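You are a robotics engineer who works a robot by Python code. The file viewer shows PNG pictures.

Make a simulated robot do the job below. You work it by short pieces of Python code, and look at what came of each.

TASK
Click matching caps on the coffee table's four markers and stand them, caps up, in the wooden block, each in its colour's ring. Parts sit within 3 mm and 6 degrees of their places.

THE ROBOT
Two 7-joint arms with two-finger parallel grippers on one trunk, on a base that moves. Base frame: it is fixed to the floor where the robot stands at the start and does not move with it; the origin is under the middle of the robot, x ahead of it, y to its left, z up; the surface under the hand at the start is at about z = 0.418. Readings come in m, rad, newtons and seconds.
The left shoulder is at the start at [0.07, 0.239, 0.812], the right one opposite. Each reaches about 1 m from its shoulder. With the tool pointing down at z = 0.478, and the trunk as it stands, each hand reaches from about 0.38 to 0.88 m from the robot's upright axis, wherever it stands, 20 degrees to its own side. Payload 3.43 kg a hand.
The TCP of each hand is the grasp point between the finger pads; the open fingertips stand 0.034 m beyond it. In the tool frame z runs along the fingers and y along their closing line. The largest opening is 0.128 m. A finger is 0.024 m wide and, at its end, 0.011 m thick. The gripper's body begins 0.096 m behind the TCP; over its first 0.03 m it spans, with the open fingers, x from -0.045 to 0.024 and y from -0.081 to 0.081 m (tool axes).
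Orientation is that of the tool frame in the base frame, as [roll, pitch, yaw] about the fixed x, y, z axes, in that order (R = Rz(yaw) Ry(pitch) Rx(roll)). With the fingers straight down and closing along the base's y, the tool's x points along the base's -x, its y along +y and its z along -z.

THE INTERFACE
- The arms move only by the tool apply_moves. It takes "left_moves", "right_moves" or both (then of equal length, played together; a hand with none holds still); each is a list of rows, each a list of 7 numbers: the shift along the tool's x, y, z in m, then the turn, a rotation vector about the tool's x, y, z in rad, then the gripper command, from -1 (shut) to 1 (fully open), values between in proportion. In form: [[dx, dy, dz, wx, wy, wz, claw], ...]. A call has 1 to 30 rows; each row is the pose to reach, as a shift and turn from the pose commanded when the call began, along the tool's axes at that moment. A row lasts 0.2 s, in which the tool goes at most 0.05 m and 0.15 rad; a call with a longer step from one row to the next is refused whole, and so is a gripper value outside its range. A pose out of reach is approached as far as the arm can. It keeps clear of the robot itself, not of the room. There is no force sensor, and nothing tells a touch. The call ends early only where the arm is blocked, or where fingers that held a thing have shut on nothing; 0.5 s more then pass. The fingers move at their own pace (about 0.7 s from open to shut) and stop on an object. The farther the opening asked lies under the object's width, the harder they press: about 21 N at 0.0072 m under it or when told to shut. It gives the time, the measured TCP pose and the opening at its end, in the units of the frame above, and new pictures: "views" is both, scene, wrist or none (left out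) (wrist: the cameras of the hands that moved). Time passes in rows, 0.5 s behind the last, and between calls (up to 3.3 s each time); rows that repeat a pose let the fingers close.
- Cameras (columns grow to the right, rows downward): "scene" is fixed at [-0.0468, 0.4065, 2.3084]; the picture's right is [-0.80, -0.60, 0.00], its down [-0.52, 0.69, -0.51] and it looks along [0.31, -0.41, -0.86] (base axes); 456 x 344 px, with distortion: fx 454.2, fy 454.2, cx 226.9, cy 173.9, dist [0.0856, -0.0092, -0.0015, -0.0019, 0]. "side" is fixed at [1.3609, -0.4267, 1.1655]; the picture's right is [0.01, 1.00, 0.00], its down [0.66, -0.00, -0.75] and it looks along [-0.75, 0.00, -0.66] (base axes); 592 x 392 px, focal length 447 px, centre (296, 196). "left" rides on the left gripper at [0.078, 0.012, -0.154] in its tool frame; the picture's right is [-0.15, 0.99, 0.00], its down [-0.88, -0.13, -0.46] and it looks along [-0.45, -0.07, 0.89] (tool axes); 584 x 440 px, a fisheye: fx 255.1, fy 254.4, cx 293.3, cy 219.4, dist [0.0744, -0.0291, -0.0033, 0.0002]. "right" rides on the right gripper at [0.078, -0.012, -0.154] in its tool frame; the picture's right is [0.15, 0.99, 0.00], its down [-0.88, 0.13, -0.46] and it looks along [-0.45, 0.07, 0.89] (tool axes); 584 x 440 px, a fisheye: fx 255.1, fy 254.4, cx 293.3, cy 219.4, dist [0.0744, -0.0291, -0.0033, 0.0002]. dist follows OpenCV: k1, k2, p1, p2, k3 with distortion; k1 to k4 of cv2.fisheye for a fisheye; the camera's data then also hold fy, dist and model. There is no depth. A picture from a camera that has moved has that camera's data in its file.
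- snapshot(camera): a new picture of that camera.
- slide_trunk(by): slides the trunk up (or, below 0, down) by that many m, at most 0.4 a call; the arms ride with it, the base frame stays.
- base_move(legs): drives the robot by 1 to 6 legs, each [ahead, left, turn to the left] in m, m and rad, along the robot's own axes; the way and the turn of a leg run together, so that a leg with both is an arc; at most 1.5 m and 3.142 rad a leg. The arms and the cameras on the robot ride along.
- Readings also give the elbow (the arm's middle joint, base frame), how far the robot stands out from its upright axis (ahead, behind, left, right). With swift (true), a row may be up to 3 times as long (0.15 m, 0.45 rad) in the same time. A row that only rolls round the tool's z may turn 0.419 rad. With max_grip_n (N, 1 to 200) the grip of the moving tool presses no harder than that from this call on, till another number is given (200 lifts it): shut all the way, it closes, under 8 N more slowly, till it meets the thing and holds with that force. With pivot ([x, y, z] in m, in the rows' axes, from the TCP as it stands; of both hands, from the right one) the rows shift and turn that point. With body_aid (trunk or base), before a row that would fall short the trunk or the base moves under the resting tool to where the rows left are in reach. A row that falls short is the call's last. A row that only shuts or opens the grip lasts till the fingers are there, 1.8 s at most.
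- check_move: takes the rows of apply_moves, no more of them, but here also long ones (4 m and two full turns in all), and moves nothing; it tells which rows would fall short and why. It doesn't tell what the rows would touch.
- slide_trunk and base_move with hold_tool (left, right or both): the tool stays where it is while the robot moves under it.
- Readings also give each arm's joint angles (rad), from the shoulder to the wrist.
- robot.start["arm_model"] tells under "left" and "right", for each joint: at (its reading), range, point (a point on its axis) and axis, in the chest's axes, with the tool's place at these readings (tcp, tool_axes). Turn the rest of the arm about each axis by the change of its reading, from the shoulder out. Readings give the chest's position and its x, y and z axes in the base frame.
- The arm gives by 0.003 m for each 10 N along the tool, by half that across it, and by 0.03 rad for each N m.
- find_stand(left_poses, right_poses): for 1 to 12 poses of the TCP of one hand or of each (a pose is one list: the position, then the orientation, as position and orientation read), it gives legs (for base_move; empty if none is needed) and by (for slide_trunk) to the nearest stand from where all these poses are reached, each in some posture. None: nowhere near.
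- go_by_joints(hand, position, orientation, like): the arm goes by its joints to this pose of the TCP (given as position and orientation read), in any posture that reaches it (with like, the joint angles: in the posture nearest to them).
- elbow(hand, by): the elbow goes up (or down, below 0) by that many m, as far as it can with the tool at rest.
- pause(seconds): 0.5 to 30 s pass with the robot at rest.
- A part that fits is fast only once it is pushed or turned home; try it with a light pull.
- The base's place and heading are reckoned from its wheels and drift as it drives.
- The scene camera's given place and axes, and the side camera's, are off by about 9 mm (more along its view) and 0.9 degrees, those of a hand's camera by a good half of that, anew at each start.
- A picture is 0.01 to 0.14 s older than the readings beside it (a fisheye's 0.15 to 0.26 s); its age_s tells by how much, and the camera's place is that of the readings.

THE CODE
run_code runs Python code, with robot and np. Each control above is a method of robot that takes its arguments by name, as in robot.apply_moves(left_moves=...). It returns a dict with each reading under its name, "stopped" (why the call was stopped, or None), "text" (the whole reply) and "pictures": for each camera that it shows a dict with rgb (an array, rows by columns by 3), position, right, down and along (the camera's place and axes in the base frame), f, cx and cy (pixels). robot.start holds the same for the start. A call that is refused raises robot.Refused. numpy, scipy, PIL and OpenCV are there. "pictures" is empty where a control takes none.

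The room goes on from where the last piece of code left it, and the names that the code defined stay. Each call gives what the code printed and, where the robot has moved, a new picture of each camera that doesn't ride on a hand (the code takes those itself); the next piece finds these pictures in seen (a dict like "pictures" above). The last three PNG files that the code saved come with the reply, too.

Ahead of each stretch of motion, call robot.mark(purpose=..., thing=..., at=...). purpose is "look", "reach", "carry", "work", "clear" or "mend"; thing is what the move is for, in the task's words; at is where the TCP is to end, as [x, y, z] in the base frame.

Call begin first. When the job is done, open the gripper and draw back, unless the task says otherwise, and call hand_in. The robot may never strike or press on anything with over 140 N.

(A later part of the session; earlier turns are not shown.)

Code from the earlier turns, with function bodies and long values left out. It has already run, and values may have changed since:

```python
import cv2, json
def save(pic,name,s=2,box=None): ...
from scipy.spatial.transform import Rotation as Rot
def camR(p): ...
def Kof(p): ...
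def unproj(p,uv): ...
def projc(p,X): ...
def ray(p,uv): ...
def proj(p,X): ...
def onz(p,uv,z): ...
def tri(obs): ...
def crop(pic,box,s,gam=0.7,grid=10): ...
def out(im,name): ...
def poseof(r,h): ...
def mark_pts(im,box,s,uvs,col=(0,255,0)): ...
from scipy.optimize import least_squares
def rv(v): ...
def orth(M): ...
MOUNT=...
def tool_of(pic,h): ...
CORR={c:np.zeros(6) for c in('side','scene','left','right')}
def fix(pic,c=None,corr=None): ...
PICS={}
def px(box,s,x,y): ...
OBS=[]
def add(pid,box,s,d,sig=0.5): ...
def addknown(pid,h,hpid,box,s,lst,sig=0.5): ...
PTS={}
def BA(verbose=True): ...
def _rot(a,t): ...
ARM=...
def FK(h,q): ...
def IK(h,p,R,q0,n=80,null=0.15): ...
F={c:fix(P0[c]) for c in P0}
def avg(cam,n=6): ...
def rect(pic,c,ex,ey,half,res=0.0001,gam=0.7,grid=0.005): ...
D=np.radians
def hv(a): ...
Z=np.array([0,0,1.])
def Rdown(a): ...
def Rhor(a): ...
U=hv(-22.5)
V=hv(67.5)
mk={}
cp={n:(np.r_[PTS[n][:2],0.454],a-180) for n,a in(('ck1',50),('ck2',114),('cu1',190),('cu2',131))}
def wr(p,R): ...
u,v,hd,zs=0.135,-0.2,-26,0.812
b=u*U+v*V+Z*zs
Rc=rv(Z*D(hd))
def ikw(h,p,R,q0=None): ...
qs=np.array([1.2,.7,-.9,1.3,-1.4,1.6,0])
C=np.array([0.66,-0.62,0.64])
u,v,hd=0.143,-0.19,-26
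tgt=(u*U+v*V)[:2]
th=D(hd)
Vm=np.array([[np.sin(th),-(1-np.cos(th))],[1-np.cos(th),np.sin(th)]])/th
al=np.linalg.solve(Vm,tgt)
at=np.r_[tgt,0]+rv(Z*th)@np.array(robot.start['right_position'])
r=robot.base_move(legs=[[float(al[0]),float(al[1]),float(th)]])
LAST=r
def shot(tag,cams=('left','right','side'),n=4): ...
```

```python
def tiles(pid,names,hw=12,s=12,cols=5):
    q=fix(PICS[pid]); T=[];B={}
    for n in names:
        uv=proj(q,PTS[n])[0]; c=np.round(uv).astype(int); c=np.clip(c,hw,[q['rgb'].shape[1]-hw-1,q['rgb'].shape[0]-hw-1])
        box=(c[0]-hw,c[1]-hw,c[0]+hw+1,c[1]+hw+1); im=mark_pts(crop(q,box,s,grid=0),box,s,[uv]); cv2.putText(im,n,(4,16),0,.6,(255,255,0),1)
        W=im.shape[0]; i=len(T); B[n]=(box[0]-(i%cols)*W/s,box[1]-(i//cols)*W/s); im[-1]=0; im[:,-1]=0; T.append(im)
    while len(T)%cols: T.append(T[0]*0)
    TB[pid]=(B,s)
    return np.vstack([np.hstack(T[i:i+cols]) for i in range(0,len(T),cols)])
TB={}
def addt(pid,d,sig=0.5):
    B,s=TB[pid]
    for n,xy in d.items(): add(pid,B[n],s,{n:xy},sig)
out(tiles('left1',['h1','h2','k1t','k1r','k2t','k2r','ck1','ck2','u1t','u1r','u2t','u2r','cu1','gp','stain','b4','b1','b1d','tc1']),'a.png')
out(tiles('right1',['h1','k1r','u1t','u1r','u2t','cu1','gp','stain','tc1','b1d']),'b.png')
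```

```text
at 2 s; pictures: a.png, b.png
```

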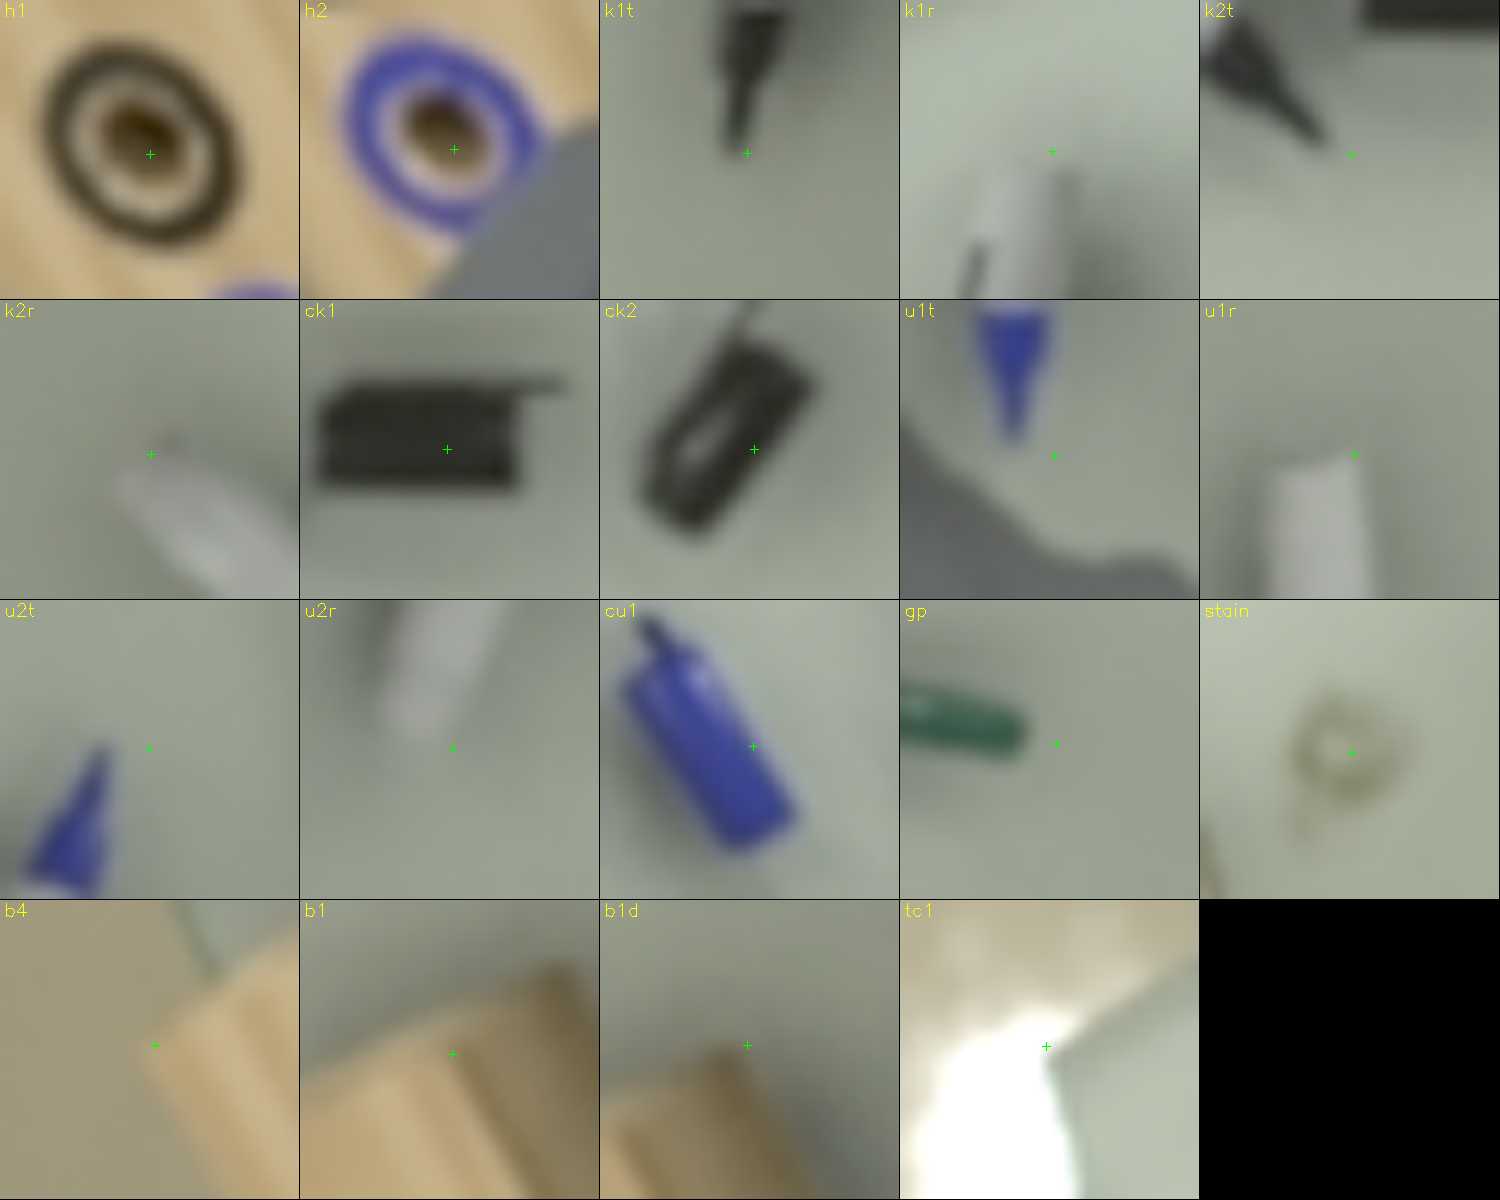

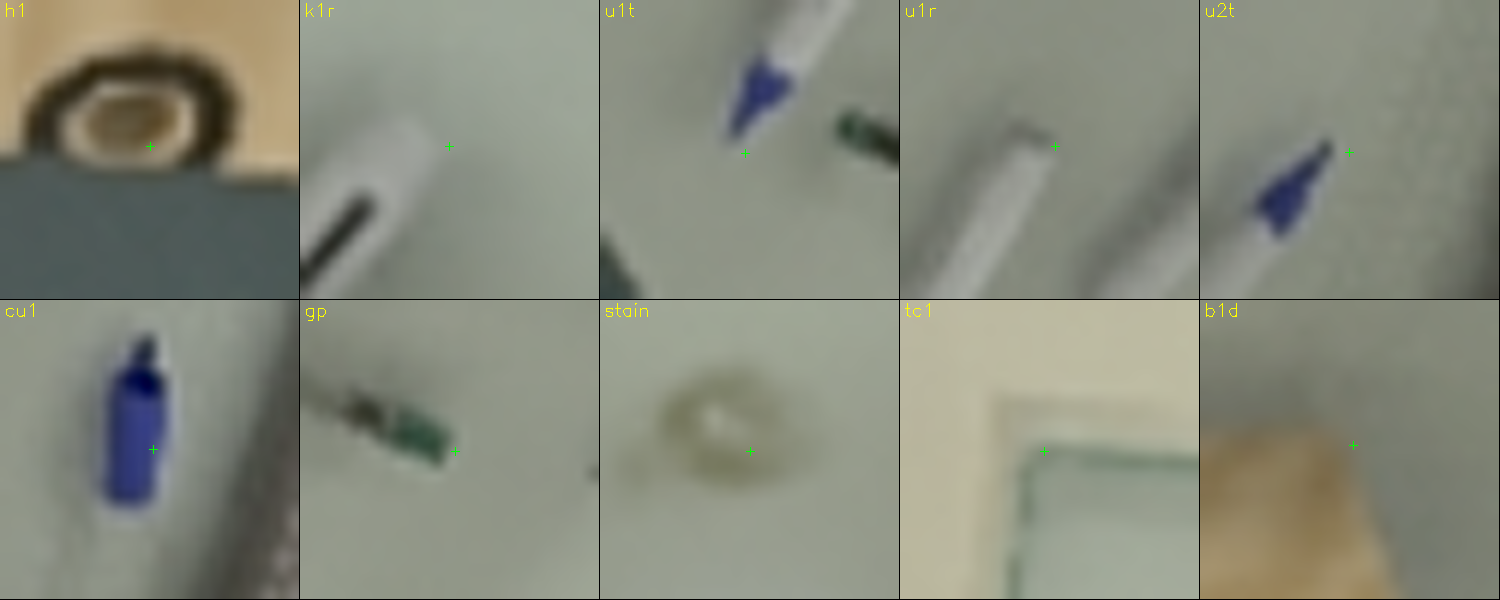

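```python
addt('left1',dict(h1=(143,144),h2=(442,136),k1t=(735,158),k1r=(1033,161),k2t=(1330,147),k2r=(137,471),ck1=(418,442),ck2=(728,440),u1t=(1014,449),u1r=(1318,459),u2t=(105,740),u2r=(416,735),cu1=(708,752),gp=(1028,739),stain=(1343,749),b4=(136,1049),b1=(443,1052),b1d=(737,1041)),0.6)
addt('right1',dict(h1=(131,124),k1r=(431,127),u1t=(727,143),u1r=(1031,135),u2t=(1332,140),cu1=(133,437),gp=(447,449),stain=(728,430),b1d=(1334,425)),0.6)
def meanpose(L):
    return np.mean([a for a,b in L],0),orth(np.sum([b for a,b in L],0))
TP={'0':{h:meanpose([poseof(robot.start,h),tool_of(PICS[h+'0'],h)]) for h in MOUNT},'1':{h:meanpose([poseof(LAST,h),tool_of(PICS[h+'1'],h)]) for h in MOUNT}}
for k,p in PICS.items(): p['tag']=k[len(p['cam']):]
DT={}; ODO=np.zeros(3)
def toolp(tag,h,dt=None,odo=None):
    p,R=TP[tag][h]; d=(DT if dt is None else dt).get((tag,h))
    if d is not None: p=p+d[:3]; R=rv(d[3:])@R
    if tag=='0':
        o=ODO if odo is None else odo; Q=rv(Z*o[2]); p=Q@p+np.r_[o[:2],0]; R=Q@R
    return p,R
def fix(pic,corr=None,dt=None,odo=None):
    if isinstance(pic,str): pic=PICS[pic]
    c=pic['cam']; d=(corr or CORR)[c]; q=dict(pic)
    if c in MOUNT:
        p,R=toolp(pic['tag'],c,dt,odo); pos=p+R@MOUNT[c][0]; R=R@MOUNT[c][1]
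    else: pos=pic['position']; R=camR(pic)
    q['position']=pos+R@d[:3]; q['right'],q['down'],q['along']=(R@rv(d[3:])).T
    return q
KNOWN=[]
def addknown(pid,h,box,s,lst,sig=0.5):
    for X,(x,y) in lst: KNOWN.append((pid,(h,np.array(X)),np.array(px(box,s,x,y)),sig))
w=.064
addknown('left0','left',(180,160),7,[((.0115,-w,.034),(221,284)),((-.0115,-w,.034),(275,457)),((.0115,w,.034),(1351,119)),((-.0115,w,.034),(1357,308))])
addknown('right0','right',(180,160),7,[((.0115,-w,.034),(274,131)),((-.0115,-w,.034),(267,317)),((.0115,w,.034),(1378,293)),((-.0115,w,.034),(1326,467))])
addknown('side0','right',(220,0),5,[((-.0115,-w-.005,.034),(120,413)),((-.0115,w+.005,.034),(412,409))],0.7)
addknown('side0','left',(220,0),5,[((-.0115,-w-.005,.034),(1147,565)),((-.0115,w+.005,.034),(1498,561))],0.7)
from scipy.sparse import lil_matrix
def BA(show=None,rep=None):
    global ODO
    cams=list(CORR); names=sorted({o[1] for o in OBS}); names=[n for n in names if sum(o[1]==n for o in OBS)>1]
    for n in names:
        if n not in PTS: PTS[n]=tri([(fix(o[0]),o[2]) for o in OBS if o[1]==n])[0]
    idx={n:i for i,n in enumerate(names)}
    pids=sorted({o[0] for o in OBS}|{k[0] for k in KNOWN})
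    G={p:([o for o in OBS if o[0]==p and o[1] in idx],[k for k in KNOWN if k[0]==p]) for p in pids}
    keys=sorted({(PICS[p]['tag'],PICS[p]['cam']) for p in pids if PICS[p]['cam'] in MOUNT}|{(PICS[k[0]]['tag'],k[1][0]) for k in KNOWN})
    o0=27+6*len(keys)
    def f(x,rp=None):
        corr={c:x[6*i:6*i+6] for i,c in enumerate(cams)}; odo=x[24:27]; dt={k:x[27+6*i:33+6*i] for i,k in enumerate(keys)}; X=x[o0:].reshape(-1,3)
        res=[odo/.01]
        for c in cams:
            s=(.007,.012) if c in('side','scene') else (.003,.007)
            res+=[corr[c][:3]/s[0],corr[c][3:]/s[1]]
        for k in keys: res+=[dt[k][:3]/.0006,dt[k][3:]/.0015]
        for p in pids:
            o,k=G[p]
            if not o and not k: continue
            q=fix(p,corr,dt,odo); W=[X[idx[a[1]]] for a in o]
            for a in k:
                pp,R=toolp(PICS[p]['tag'],a[1][0],dt,odo); W.append(pp+R@a[1][1])
            uv=np.array([a[2] for a in o+k]); sg=np.array([a[3] for a in o+k])
            e=proj(q,np.array(W))-uv; res.append((e/sg[:,None]).ravel())
            if rp is not None and (not rp or p in rp or np.abs(e).max()>1.5): print(p,'rms %.2f'%np.sqrt((e**2).mean()),np.round(dt.get((PICS[p]['tag'],PICS[p]['cam']),np.zeros(0))*1000,1),[((a[1] if isinstance(a[1],str) else 'K'),np.round(b,1).tolist()) for a,b in zip(o+k,e) if np.abs(b).max()>0.9])
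        return np.concatenate(res)
    x0=np.concatenate([CORR[c] for c in cams]+[ODO]+[DT.get(k,np.zeros(6)) for k in keys]+[PTS[n] for n in names])
    s=least_squares(f,x0,loss='soft_l1',f_scale=2,x_scale=0.003,max_nfev=8,ftol=1e-4)
    sd=np.sqrt(np.diag(np.linalg.inv(s.jac.T@s.jac)))
    for i,c in enumerate(cams):
        CORR[c]=s.x[6*i:6*i+6]
        if c!='scene': print(c,CORR[c],'+-',sd[6*i:6*i+6])
    ODO=s.x[24:27]; print('odo',ODO)
    for i,k in enumerate(keys): DT[k]=s.x[27+6*i:33+6*i]
    for n in names:
        j=o0+3*idx[n]; PTS[n]=s.x[j:j+3]
        if show is None or n in show: print(n,PTS[n],'+-',sd[j:j+3])
    f(s.x,rep or [])
BA()

# ---------- motion helpers
CMD={h:(TP['1'][h][0].copy(),Rdown(np.degrees(2.6804))) for h in MOUNT}; GR={'left':1.,'right':1.}
def gw(wd): return float(np.clip(wd/0.064-1,-1,1))
def rel(h,p,R,g):
    p0,R0=CMD[h]; return [*map(float,R0.T@(p-p0)),*map(float,Rot.from_matrix(R0.T@R).as_rotvec()),float(g)]
def slerp(R0,R1,s): return R0@rv(Rot.from_matrix(R0.T@R1).as_rotvec()*s)
def bez(P,s):
    P=[np.array(p,float) for p in P]
    while len(P)>1: P=[a*(1-s)+b*s for a,b in zip(P,P[1:])]
    return P[0]
def sample(fs,dp=0.044,dr=0.14,nmin=2):
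    # fs: {hand: f(s)->(p,R,g)}; eased, near-even steps
    ss=np.linspace(0,1,301); cost=np.zeros(300)
    for f in fs.values():
        Q=[f(s) for s in ss]
        cost=np.maximum(cost,[max(np.linalg.norm(b[0]-a[0])/dp,Rot.from_matrix(a[1].T@b[1]).magnitude()/dr) for a,b in zip(Q,Q[1:])])
    cum=np.r_[0,np.cumsum(cost+1e-9)]; n=max(nmin,int(np.ceil(cum[-1]+1)))
    wts=np.ones(n); wts[0]=wts[-1]=0.5
    sv=np.interp(np.cumsum(wts)/wts.sum()*cum[-1],cum,ss)
    return {h:[f(s) for s in sv] for h,f in fs.items()}
def check(W):
    k=max(1,int(np.ceil(len(next(iter(W.values())))/29)))
    r=robot.check_move(**{h+'_moves':[rel(h,*x) for x in L[::-1][::k][::-1]] for h,L in W.items()}); print(r['text']); return r
ERR=[]
def play(W,quiet=False,**kw):
    global LAST
    n=len(next(iter(W.values())))
    for i in range(0,n,30):
        r=robot.apply_moves(**{h+'_moves':[rel(h,*x) for x in L[i:i+30]] for h,L in W.items()},**kw); LAST=r
        for h,L in W.items(): x=L[i:i+30][-1]; CMD[h]=(x[0].copy(),x[1].copy()); GR[h]=x[2]
        if r['stopped']: print('STOPPED',r['text']); break
    for h in MOUNT:
        p,R=poseof(r,h); e=np.r_[p-CMD[h][0],Rot.from_matrix(R@CMD[h][1].T).as_rotvec()]; ERR.append((h,e))
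        if not quiet: print(h,p,'err',np.round(e*1000,1),'w',r[h+'_grip_width'],'q',np.round(r[h+'_joint angles'],2),'elb',r[h+'_elbow'])
    if not quiet: print('t',r['time'],'chest z',r['chest position'][2],'rows',n)
    return r
def line(h,p1,R1=None,g=None,via=()):
    p0,R0=CMD[h]; R1=R0 if R1 is None else R1; g0=GR[h]; g=g0 if g is None else g
    return lambda s:(bez([p0,*via,p1],s),slerp(R0,R1,s),g)
def shot(tag,cams=('left','right','side'),n=4):
    for c in cams: PICS[c+tag]=avg(c,n); PICS[c+tag]['tag']=tag
    TP[tag]={}
    for h in MOUNT:
        L=[poseof(LAST,h)]
        if h in cams:
            L.append(tool_of(PICS[h+tag],h)); e=np.r_[L[1][0]-CMD[h][0],Rot.from_matrix(L[1][1]@CMD[h][1].T).as_rotvec()]; ERR.append((h,e)); print(h,'cam err',np.round(e*1000,1))
        TP[tag][h]=meanpose(L)
    CMDAT[tag]=dict(CMD)
CMDAT={}
print([tool_of(robot.snapshot(camera='left')['pictures']['left'],'left')[0] for _ in range(3)])
```

```text
side [-0.0039  0.0015  0.0018 -0.0072 -0.0038  0.0026] +- [0.0034 0.0041 0.0025 0.004  0.003  0.0025]
left [-0.0018  0.0003  0.0038  0.0085  0.0106  0.0083] +- [0.0006 0.0008 0.0006 0.0041 0.0025 0.0019]
right [-0.0028 -0.0018 -0.0002  0.0027 -0.0002 -0.0065] +- [0.0006 0.0008 0.0006 0.0036 0.0023 0.0021]
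odo [-0.0005 -0.0012 -0.0016]
b1 [ 0.4671 -0.7778  0.4634] +- [0.0013 0.0014 0.0018]
b1d [ 0.4675 -0.7786  0.4145] +- [0.0014 0.0012 0.0018]
b4 [ 0.4458 -0.8572  0.465 ] +- [0.0014 0.0017 0.002 ]
ck1 [ 0.6022 -0.5869  0.4226] +- [0.0015 0.0012 0.0017]
ck2 [ 0.6916 -0.5624  0.4232] +- [0.0016 0.0014 0.0018]
cu1 [ 0.5457 -0.1466  0.4236] +- [0.0017 0.0016 0.0016]
cu2 [ 0.8765 -0.4492  0.4246] +- [0.0024 0.0018 0.0031]
gp [ 0.8636 -0.2536  0.4226] +- [0.0019 0.0017 0.0018]
h1 [ 0.488  -0.8271  0.464 ] +- [0.0014 0.0012 0.0017]
h2 [ 0.5344 -0.8393  0.4644] +- [0.0014 0.0015 0.0018]
h3 [ 0.581  -0.8519  0.4646] +- [0.0016 0.0015 0.0019]
h4 [ 0.6271 -0.8643  0.4647] +- [0.0016 0.0015 0.0019]
k1r [ 0.3216 -0.624   0.424 ] +- [0.0013 0.0011 0.0016]
k1t [ 0.3983 -0.7209  0.4223] +- [0.0014 0.0013 0.002 ]
k2r [ 0.4898 -0.6412  0.4267] +- [0.0015 0.0013 0.0022]
k2t [ 0.6114 -0.6203  0.4223] +- [0.0015 0.0013 0.0017]
stain [ 0.3096 -0.7833  0.415 ] +- [0.0013 0.0011 0.0018]
tc1 [ 0.2128 -0.7872  0.4096] +- [0.0022 0.0019 0.0028]
tc2 [ 0.7051 -0.991   0.4094] +- [0.002  0.0023 0.0027]
u1r [ 0.6344 -0.3523  0.4243] +- [0.0016 0.0014 0.0015]
u1t [ 0.7477 -0.4045  0.4231] +- [0.0017 0.0015 0.0017]
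u2r [ 0.7208 -0.3145  0.4246] +- [0.0018 0.0016 0.0018]
u2t [ 0.6408 -0.2199  0.4234] +- [0.0017 0.0015 0.0015]
left0 rms 0.31 [ 0.   0.  -0.2  0.5 -0.   0.1] []
left1 rms 0.25 [-0.1  0.1  0.5  0.5  0.2 -0.6] []
right0 rms 0.19 [-0.  -0.  -0.3 -0.2  0.3 -0.1] [('tc1', [-0.2, -1.0])]
right1 rms 0.20 [ 0.1 -0.1  0.1  0.2 -0.4  0.2] []
scene0 rms 0.24 [] []
side0 rms 0.28 [] [('K', [0.4, -1.0])]
[array([ 0.5545, -0.5418,  0.7301]), array([ 0.5545, -0.5418,  0.7301]), array([ 0.5545, -0.5418,  0.7301])]
at 2 s; pictures: none, as the robot has not moved
```

```python
def head(v): return float(np.degrees(np.arctan2(v[1],v[0])))
GT=0.055  # grip distance from the marker's tip
def mgrip(n):
    a=PTS[n+'t']-PTS[n+'r']; a[2]=0; a/=np.linalg.norm(a); return PTS[n+'t']-a*GT,head(a)
def yawpath(h,p1,a0,a1,g,via=()):
    p0=CMD[h][0]
    return lambda s:(bez([p0,*via,p1],s),Rdown(a0+(a1-a0)*s),g)
g,a=mgrip('k1'); pr=np.r_[g[:2],0.525]; pl=np.r_[PTS['ck2'][:2],0.525]
a0=head(CMD['right'][1][:,0])
W=sample({'right':yawpath('right',pr,a0,a,gw(.05),[pr+Z*.12]),'left':yawpath('left',pl,a0,-66,gw(.05),[pl+Z*.12])})
print(len(W['left'])); check(W)
```

```text
29
left hand would fall short: row 9, 10, 11, 12, 13, 14, 15, 16, 17, 18, 19, 20, 21, 22, 23, 24 (row 9: joint 7 at its end (1 is at the shoulder); short by 0.006 m and 0.087 rad; another posture of the arm reaches the last pose; with body_aid the robot looks for a place from which the rows are in reach)
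right hand would fall short: row 26, 27, 28, 29 (row 26: joint 7 at its end (1 is at the shoulder); short by 0.003 m and 1.902 rad; another posture of the arm reaches the last pose; with body_aid the robot looks for a place from which the rows are in reach)
at 2 s; pictures: scene, side
```

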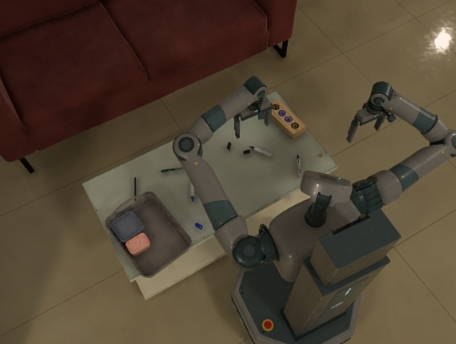

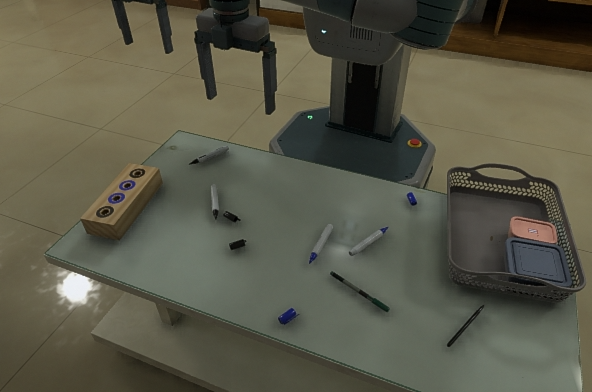

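```python
def rows(h,L):
    Rw=[rel(h,*x) for x in L]; prev=np.zeros(3)
    for r_ in Rw:
        w=np.array(r_[3:6]); n=np.linalg.norm(w)
        if n>1e-6:
            w2=w*(1-2*np.pi/n)
            if np.linalg.norm(w2-prev)<np.linalg.norm(w-prev): w=w2
        r_[3:6]=map(float,w); prev=w
    return Rw
def check(W):
    k=max(1,int(np.ceil(len(next(iter(W.values())))/30)))
    r=robot.check_move(**{h+'_moves':rows(h,L[::-1][::k][::-1]) for h,L in W.items()}); print(r['text']); return 'short' not in r['text'].replace('no row would fall short','')
def play(W,quiet=False,**kw):
    global LAST
    n=len(next(iter(W.values())))
    for i in range(0,n,30):
        r=robot.apply_moves(**{h+'_moves':rows(h,L[i:i+30]) for h,L in W.items()},**kw); LAST=r
        for h,L in W.items(): x=L[i:i+30][-1]; CMD[h]=(x[0].copy(),x[1].copy()); GR[h]=x[2]
        if r['stopped'] or 'short' in r['text']: print('STOPPED',r['text']); break
    for h in MOUNT:
        p,R=poseof(r,h); e=np.r_[p-CMD[h][0],Rot.from_matrix(R@CMD[h][1].T).as_rotvec()]; ERR.append((h,e))
        if not quiet: print(h,p,'err',np.round(e*1000,1),'w',r[h+'_grip_width'],'q',np.round(r[h+'_joint angles'],2),'elb',r[h+'_elbow'])
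    if not quiet: print('t',r['time'],'chest z',r['chest position'][2],'rows',n)
    return r
W=sample({'right':yawpath('right',pr,a0,a,gw(.05),[pr+Z*.12]),'left':yawpath('left',pl,a0,294,gw(.05),[pl+Z*.12])})
print(len(W['left'])); print(check(W))
```

```text
27
every row is in reach
True
at 2 s; pictures: scene, side
```

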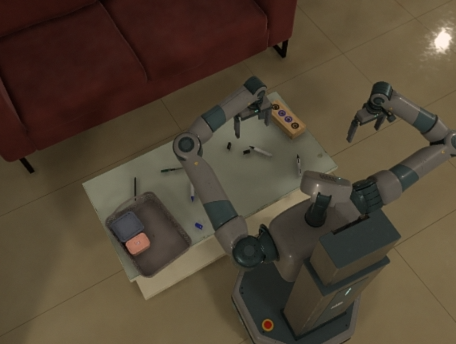

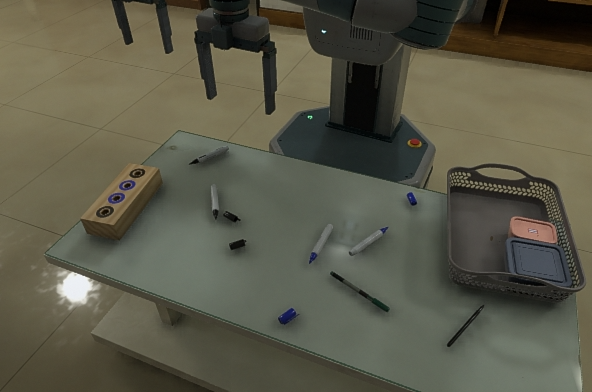

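```python
robot.mark(purpose='reach',thing='first black marker (right hand) and its black cap (left hand)',at=pr.tolist())
play(W)
shot('2')
save(PICS['left2'],'a.png',2); save(PICS['right2'],'b.png',2)
```

```text
left [ 0.691  -0.5613  0.5254] err [-0.6  1.1  0.4 -1.2  0.1 -2.1] w 0.0498 q [ 1.53  0.1  -1.63  1.09 -1.58  1.48  0.29] elb [0.6138, -0.2312, 0.794]
right [ 0.3641 -0.6763  0.5252] err [-0.   1.5  0.2  2.6  1.5 -2.2] w 0.0505 q [ 1.16  0.93 -1.21  2.23 -1.74  1.74  1.68] elb [0.1026, -0.8879, 0.7128]
t 8.3 chest z 0.8124 rows 27
left cam err [ 0.4  0.9  0.2 -3.  -0.8 -4.1]
right cam err [-1.2  1.4  1.8 -0.2  2.6 -1.9]
at 8 s; pictures: scene, side, a.png, b.png
```

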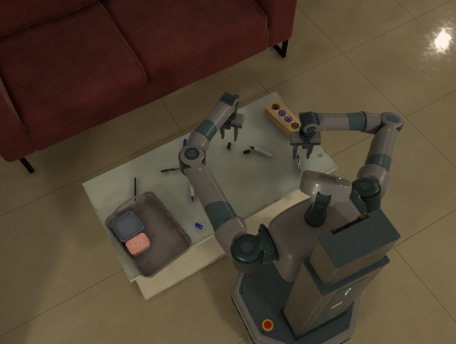

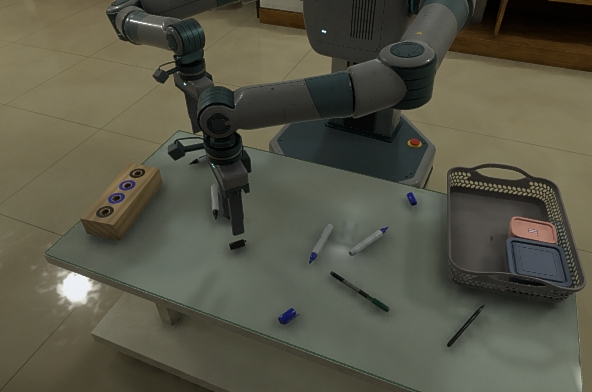

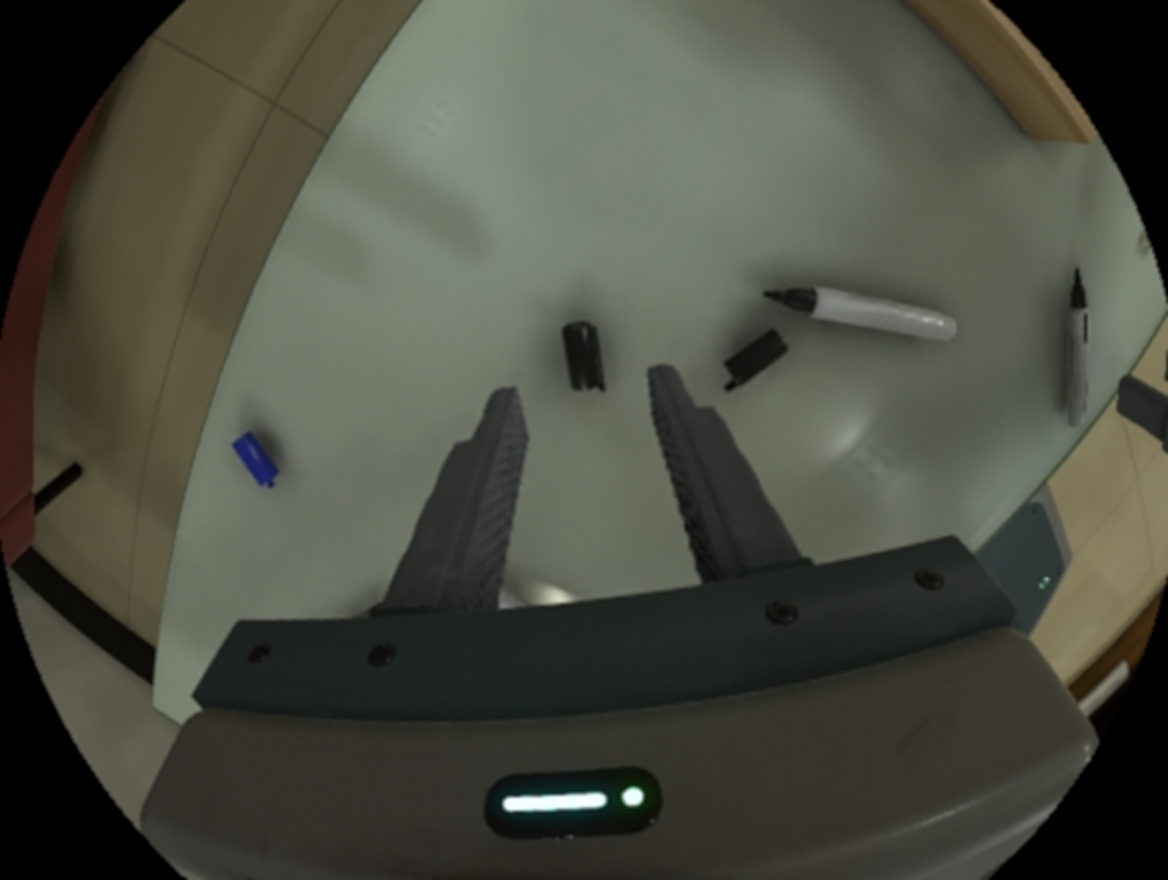

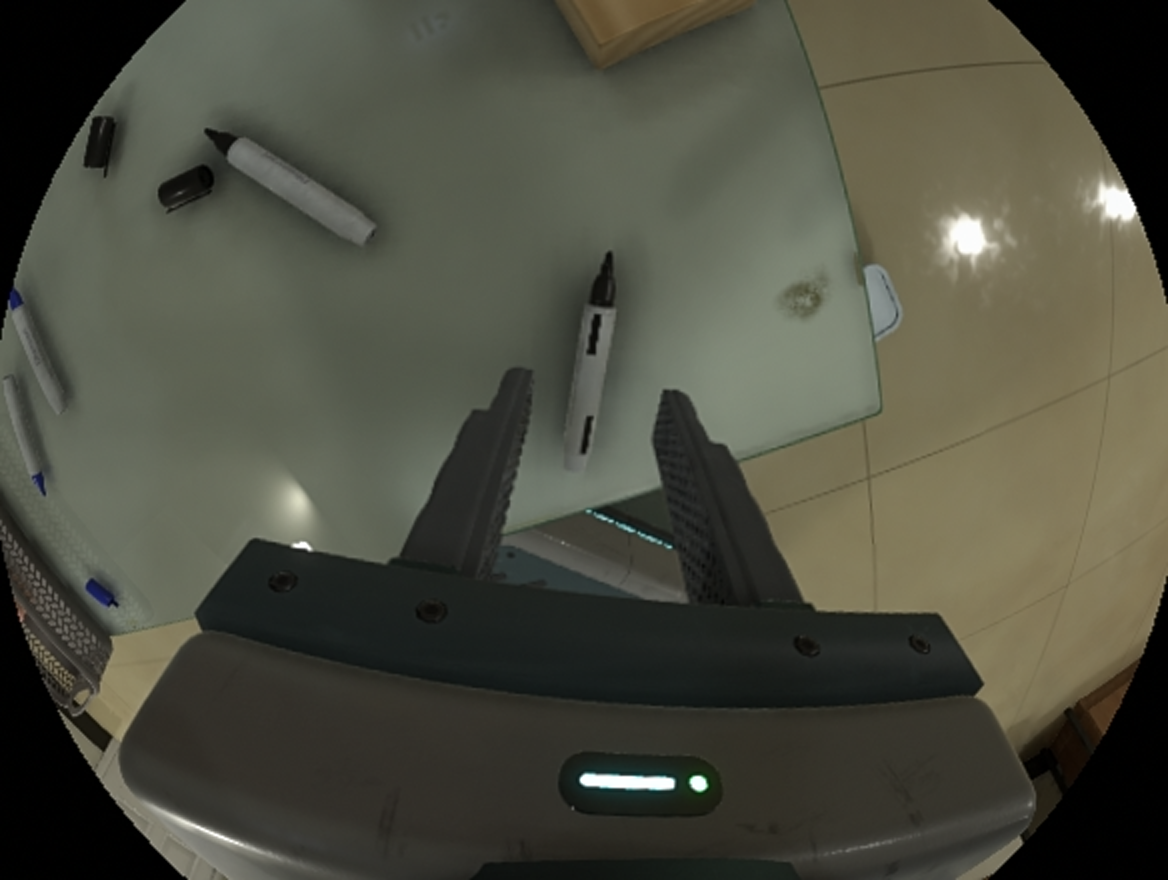

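```python
def fingers(tag,h,wd):
    p,R=toolp(tag,h); N=[]
    for n,X in(('fa',(.0115,-wd/2,.034)),('fb',(-.0115,-wd/2,.034)),('fc',(.0115,wd/2,.034)),('fd',(-.0115,wd/2,.034))): PTS[n]=p+R@np.array(X); FX[n]=X; N.append(n)
    return N
FX={}
out(tiles('left2',['ck2','ck1','cu2','k2t','k2r','k1t','k1r','b1d']+fingers('2','left',.05),hw=22,s=8,cols=4),'a.png')
out(tiles('right2',['ck2','ck1','cu1','k2t','k2r','k1t','k1r','b1d','stain','u1r','u2t','u2r']+fingers('2','right',.05),hw=22,s=8,cols=4),'b.png')
```

```text
at 8 s; pictures: a.png, b.png
```

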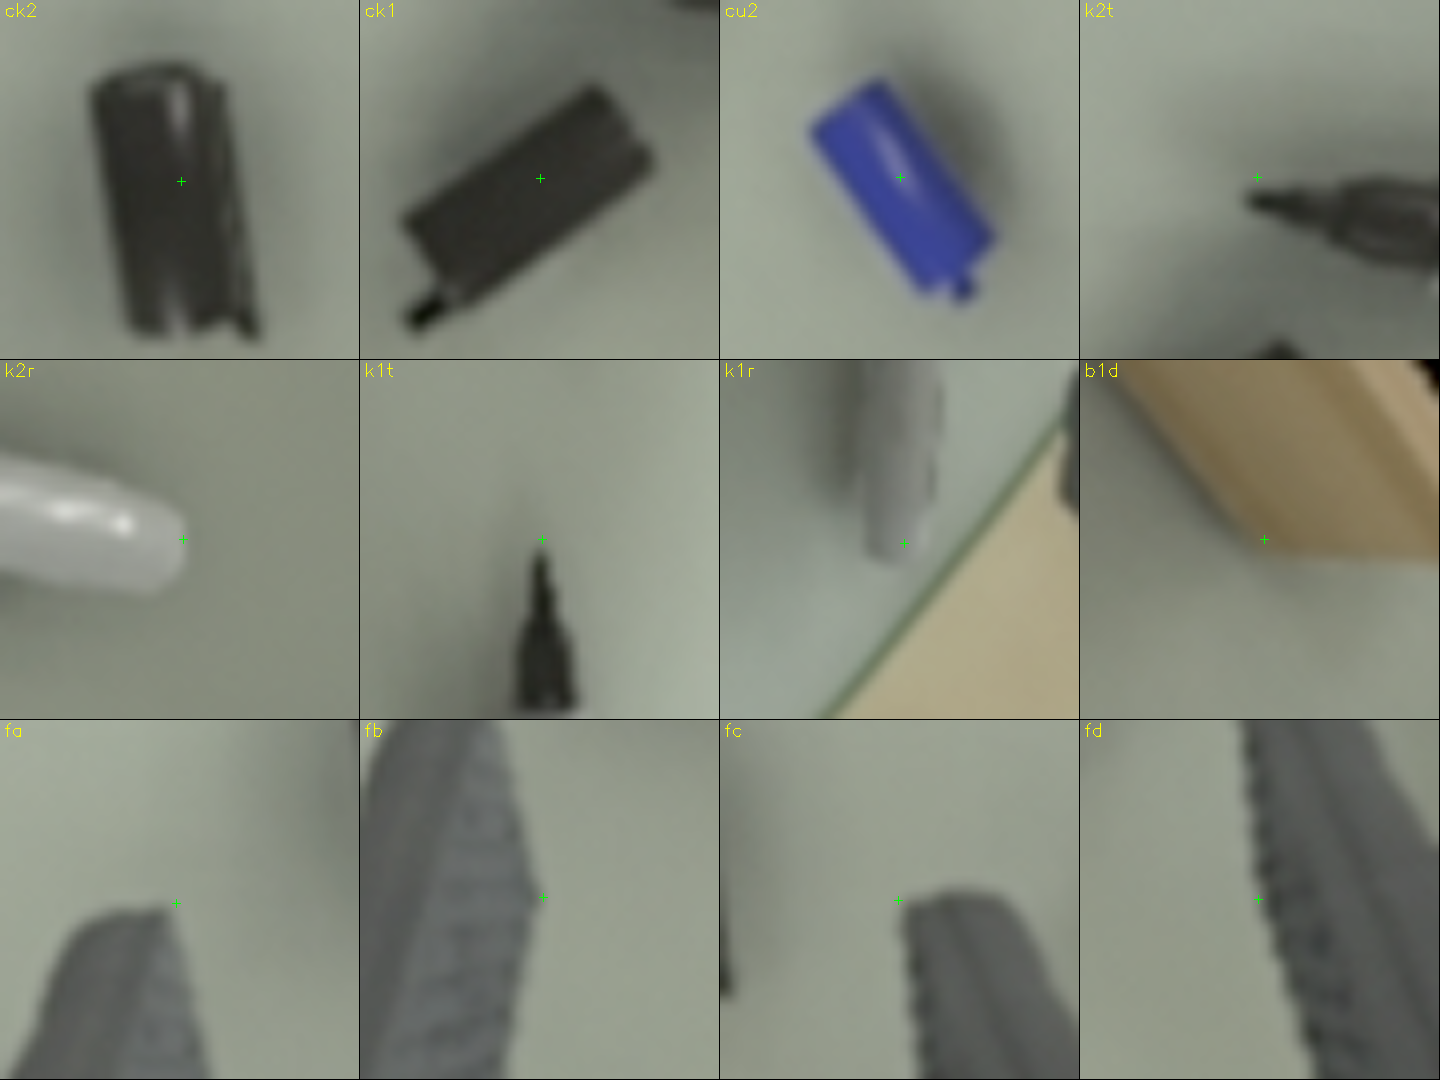

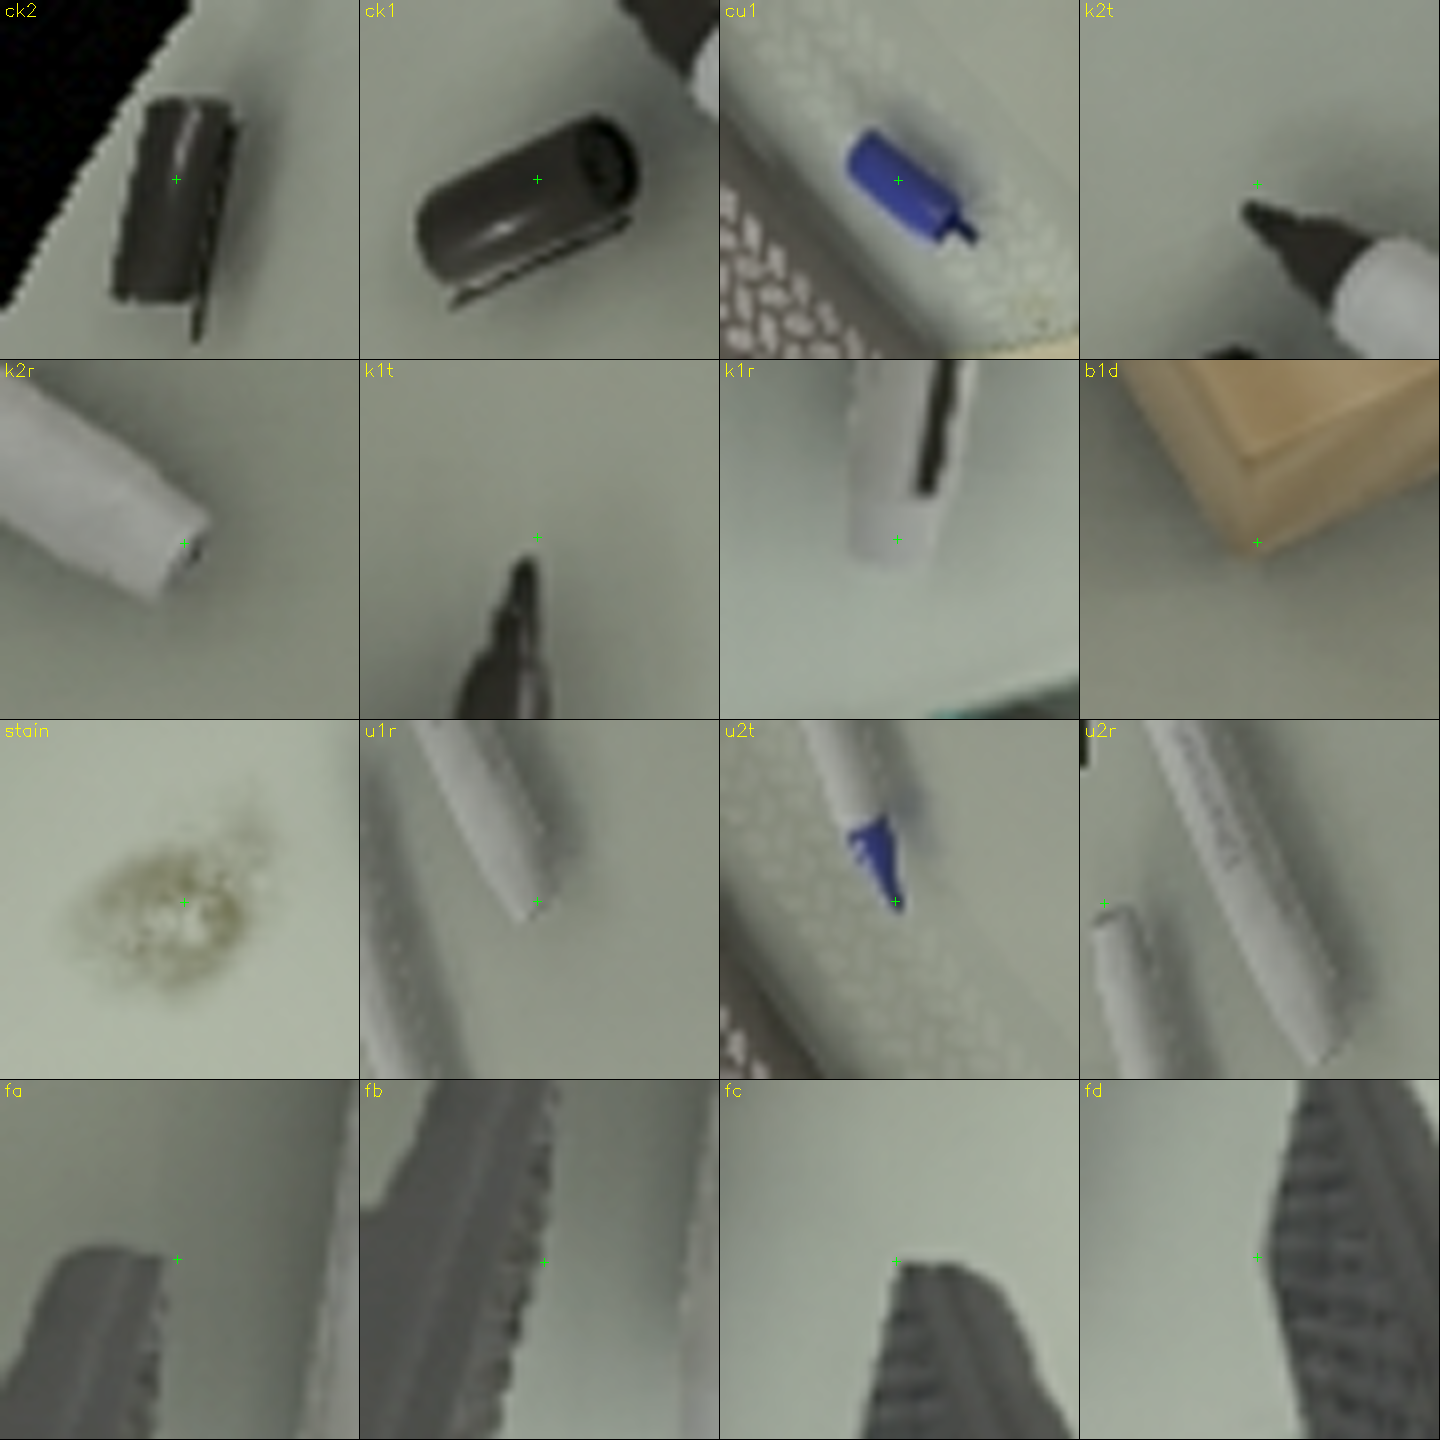

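```python
def addk(pid,h,d,sig=0.6):
    B,s=TB[pid]
    for n,xy in d.items(): addknown(pid,h,B[n],s,[(FX[n],xy)],sig)
addt('left2',dict(ck2=(162,200),ck1=(527,197),cu2=(903,186),k2t=(1243,198),k2r=(176,556),k1t=(541,547),k1r=(897,557),b1d=(1259,555)),0.6)
addk('left2','left',dict(fa=(171,907),fb=(539,899),fc=(900,897)))
addt('right2',dict(ck2=(171,201),ck1=(527,199),cu1=(903,186),k2t=(1242,205),k2r=(181,561),k1t=(527,555),k1r=(888,565),b1d=(1248,558),stain=(176,918),u1r=(543,908),u2t=(902,914),u2r=(1112,913)),0.6)
addk('right2','right',dict(fa=(168,1256),fc=(899,1261),fd=(1264,1257)))
B,s=TB['right2']; add('right2',B['b1d'],s,dict(b1=(1250,461)),0.7)
BA()
def bright(pic,box,s,lo=0,hi=90):
    im=pic['rgb'][box[1]:box[3],box[0]:box[2]].astype(np.float32); im=cv2.resize(im,None,fx=s,fy=s,interpolation=cv2.INTER_CUBIC)
    return (np.clip((im-lo)/(hi-lo),0,1)**0.7*255).astype(np.uint8)
T=[]
for pid,n in(('right2','ck1'),('side2','ck2'),('side1','ck1'),('side1','cu1'),('right1','cu1'),('side1','cu2')):
    c=np.round(proj(fix(pid),PTS[n])[0]).astype(int); T.append(bright(PICS[pid],(c[0]-16,c[1]-16,c[0]+16,c[1]+16),14))
out(np.vstack([np.hstack(T[:3]),np.hstack(T[3:])]),'a.png')
```

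```text
side [-0.0017  0.0036  0.0014 -0.0052 -0.0041  0.0024] +- [0.0028 0.0036 0.0019 0.0034 0.0025 0.002 ]
left [-0.0018  0.0007  0.0038  0.011   0.0111  0.0077] +- [0.0004 0.0005 0.0006 0.0025 0.0016 0.0015]
right [-0.0026 -0.0015 -0.0002  0.0042 -0.0005 -0.0068] +- [0.0004 0.0005 0.0005 0.0023 0.0015 0.0016]
odo [-0.0005  0.0006 -0.0015]
b1 [ 0.4668 -0.7759  0.4635] +- [0.0007 0.0008 0.0014]
b1d [ 0.4671 -0.7771  0.4146] +- [0.0007 0.0007 0.0011]
b4 [ 0.4457 -0.8556  0.4651] +- [0.001  0.0014 0.0016]
ck1 [ 0.6023 -0.5848  0.4228] +- [0.0006 0.0006 0.001 ]
ck2 [ 0.692  -0.5601  0.423 ] +- [0.0007 0.0007 0.0011]
cu1 [ 0.5452 -0.1445  0.4232] +- [0.0011 0.0012 0.0013]
cu2 [ 0.8761 -0.4473  0.4232] +- [0.0011 0.0011 0.0014]
gp [ 0.8634 -0.2514  0.4218] +- [0.0013 0.0012 0.0015]
h1 [ 0.488  -0.8257  0.4638] +- [0.0009 0.0009 0.0012]
h2 [ 0.5343 -0.8376  0.4643] +- [0.0009 0.0012 0.0014]
h3 [ 0.581  -0.8502  0.4645] +- [0.0011 0.0012 0.0014]
h4 [ 0.6272 -0.8626  0.4645] +- [0.0011 0.0012 0.0015]
k1r [ 0.3211 -0.6221  0.4247] +- [0.0007 0.0007 0.001 ]
k1t [ 0.398  -0.7196  0.4226] +- [0.0007 0.0006 0.0012]
k2r [ 0.4892 -0.6398  0.4265] +- [0.0007 0.0006 0.0011]
k2t [ 0.6115 -0.6181  0.4227] +- [0.0007 0.0006 0.001 ]
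stain [ 0.3092 -0.7819  0.4151] +- [0.0008 0.0007 0.0013]
tc1 [ 0.2125 -0.7857  0.4102] +- [0.0019 0.0017 0.0024]
tc2 [ 0.7052 -0.9894  0.4091] +- [0.0016 0.002  0.0021]
u1r [ 0.6343 -0.3505  0.4233] +- [0.0009 0.0009 0.0011]
u1t [ 0.7475 -0.4026  0.4224] +- [0.0011 0.001  0.0014]
u2r [ 0.7203 -0.3125  0.4235] +- [0.0011 0.0011 0.0013]
u2t [ 0.6402 -0.2177  0.423 ] +- [0.0011 0.0011 0.0012]
left0 rms 0.33 [ 0.1  0.1 -0.2  0.1 -0.1  0. ] []
left1 rms 0.30 [-0.1  0.7  0.4  1.1  0.1 -0.4] []
left2 rms 0.30 [-0.5 -0.4 -0.  -0.1  0.2  0.3] []
right0 rms 0.22 [-0.1 -0.1 -0.1 -0.3  0.3  0.1] [('tc1', [-0.3, -1.0])]
right1 rms 0.20 [ 0.2  0.5  0.3  1.  -0.5  1.1] []
right2 rms 0.37 [ 0.4 -0.8 -0.3  0.3 -0.4 -0.9] [('K', [1.0, 0.4]), ('K', [-1.0, 0.0])]
scene0 rms 0.24 [] []
side0 rms 0.30 [] [('K', [0.4, -1.0])]
at 8 s; pictures: a.png
```

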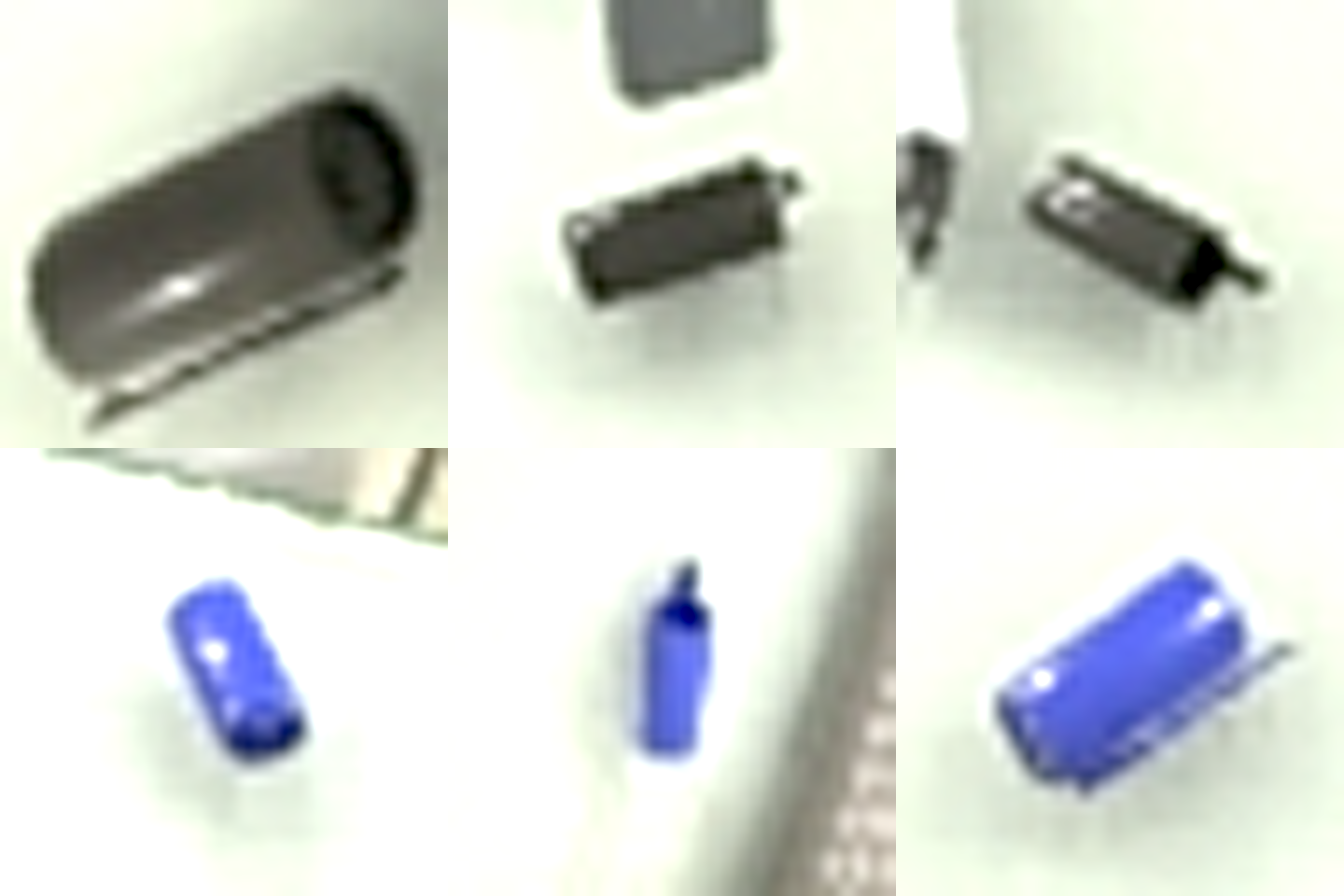

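```python
def axview(pid,c,a,half,res=0.0001,**kw):
    # view in the plane that holds axis a through c and faces the camera; a points up in the picture
    q=fix(pid); a=np.array(a)/np.linalg.norm(a); d=c-q['position']; e=np.cross(d,a); e/=np.linalg.norm(e)
    return rect(q,c,e,-a,half,res,**kw),e
g,a=mgrip('k1'); g[2]=0.4235
i1,e1=axview('right2',g,hv(a),(0.02,0.075),0.000125)
g2,a2=mgrip('k2'); g2[2]=0.4235
i2,e2=axview('right2',g2,hv(a2),(0.02,0.075),0.000125)
i3,e3=axview('left2',g2,hv(a2),(0.02,0.075),0.000125)
out(np.hstack([i1,i2,i3]),'a.png'); print(g,a,e1,g2,a2,e2,e3)
T=[axview(p,PTS[n],hv(h_),(0.02,0.03),0.0001) for p,n,h_ in(('left2','ck2',-66),('right2','ck2',-66),('left1','ck2',-66),('left2','ck1',-130),('right2','ck1',-130),('left1','ck1',-130))]
out(np.vstack([np.hstack([t[0] for t in T[:3]]),np.hstack([t[0] for t in T[3:]])]),'b.png'); print([t[1] for t in T])
```

```text
[ 0.3639 -0.6764  0.4235] -51.716396319144195 [-0.7838 -0.6186  0.0547] [ 0.5573 -0.6277  0.4235] 10.034330099642304 [ 0.1666 -0.9415 -0.2931] [ 0.1727 -0.9757 -0.1347]
[array([-0.9126, -0.4063, -0.0449]), array([-0.5778, -0.2573, -0.7745]), array([-0.8636, -0.3845, -0.3261]), array([-0.6955,  0.5836,  0.4191]), array([-0.7558,  0.6342, -0.1628]), array([-0.7327,  0.6148, -0.2917])]
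at 8 s; pictures: a.png, b.png
```

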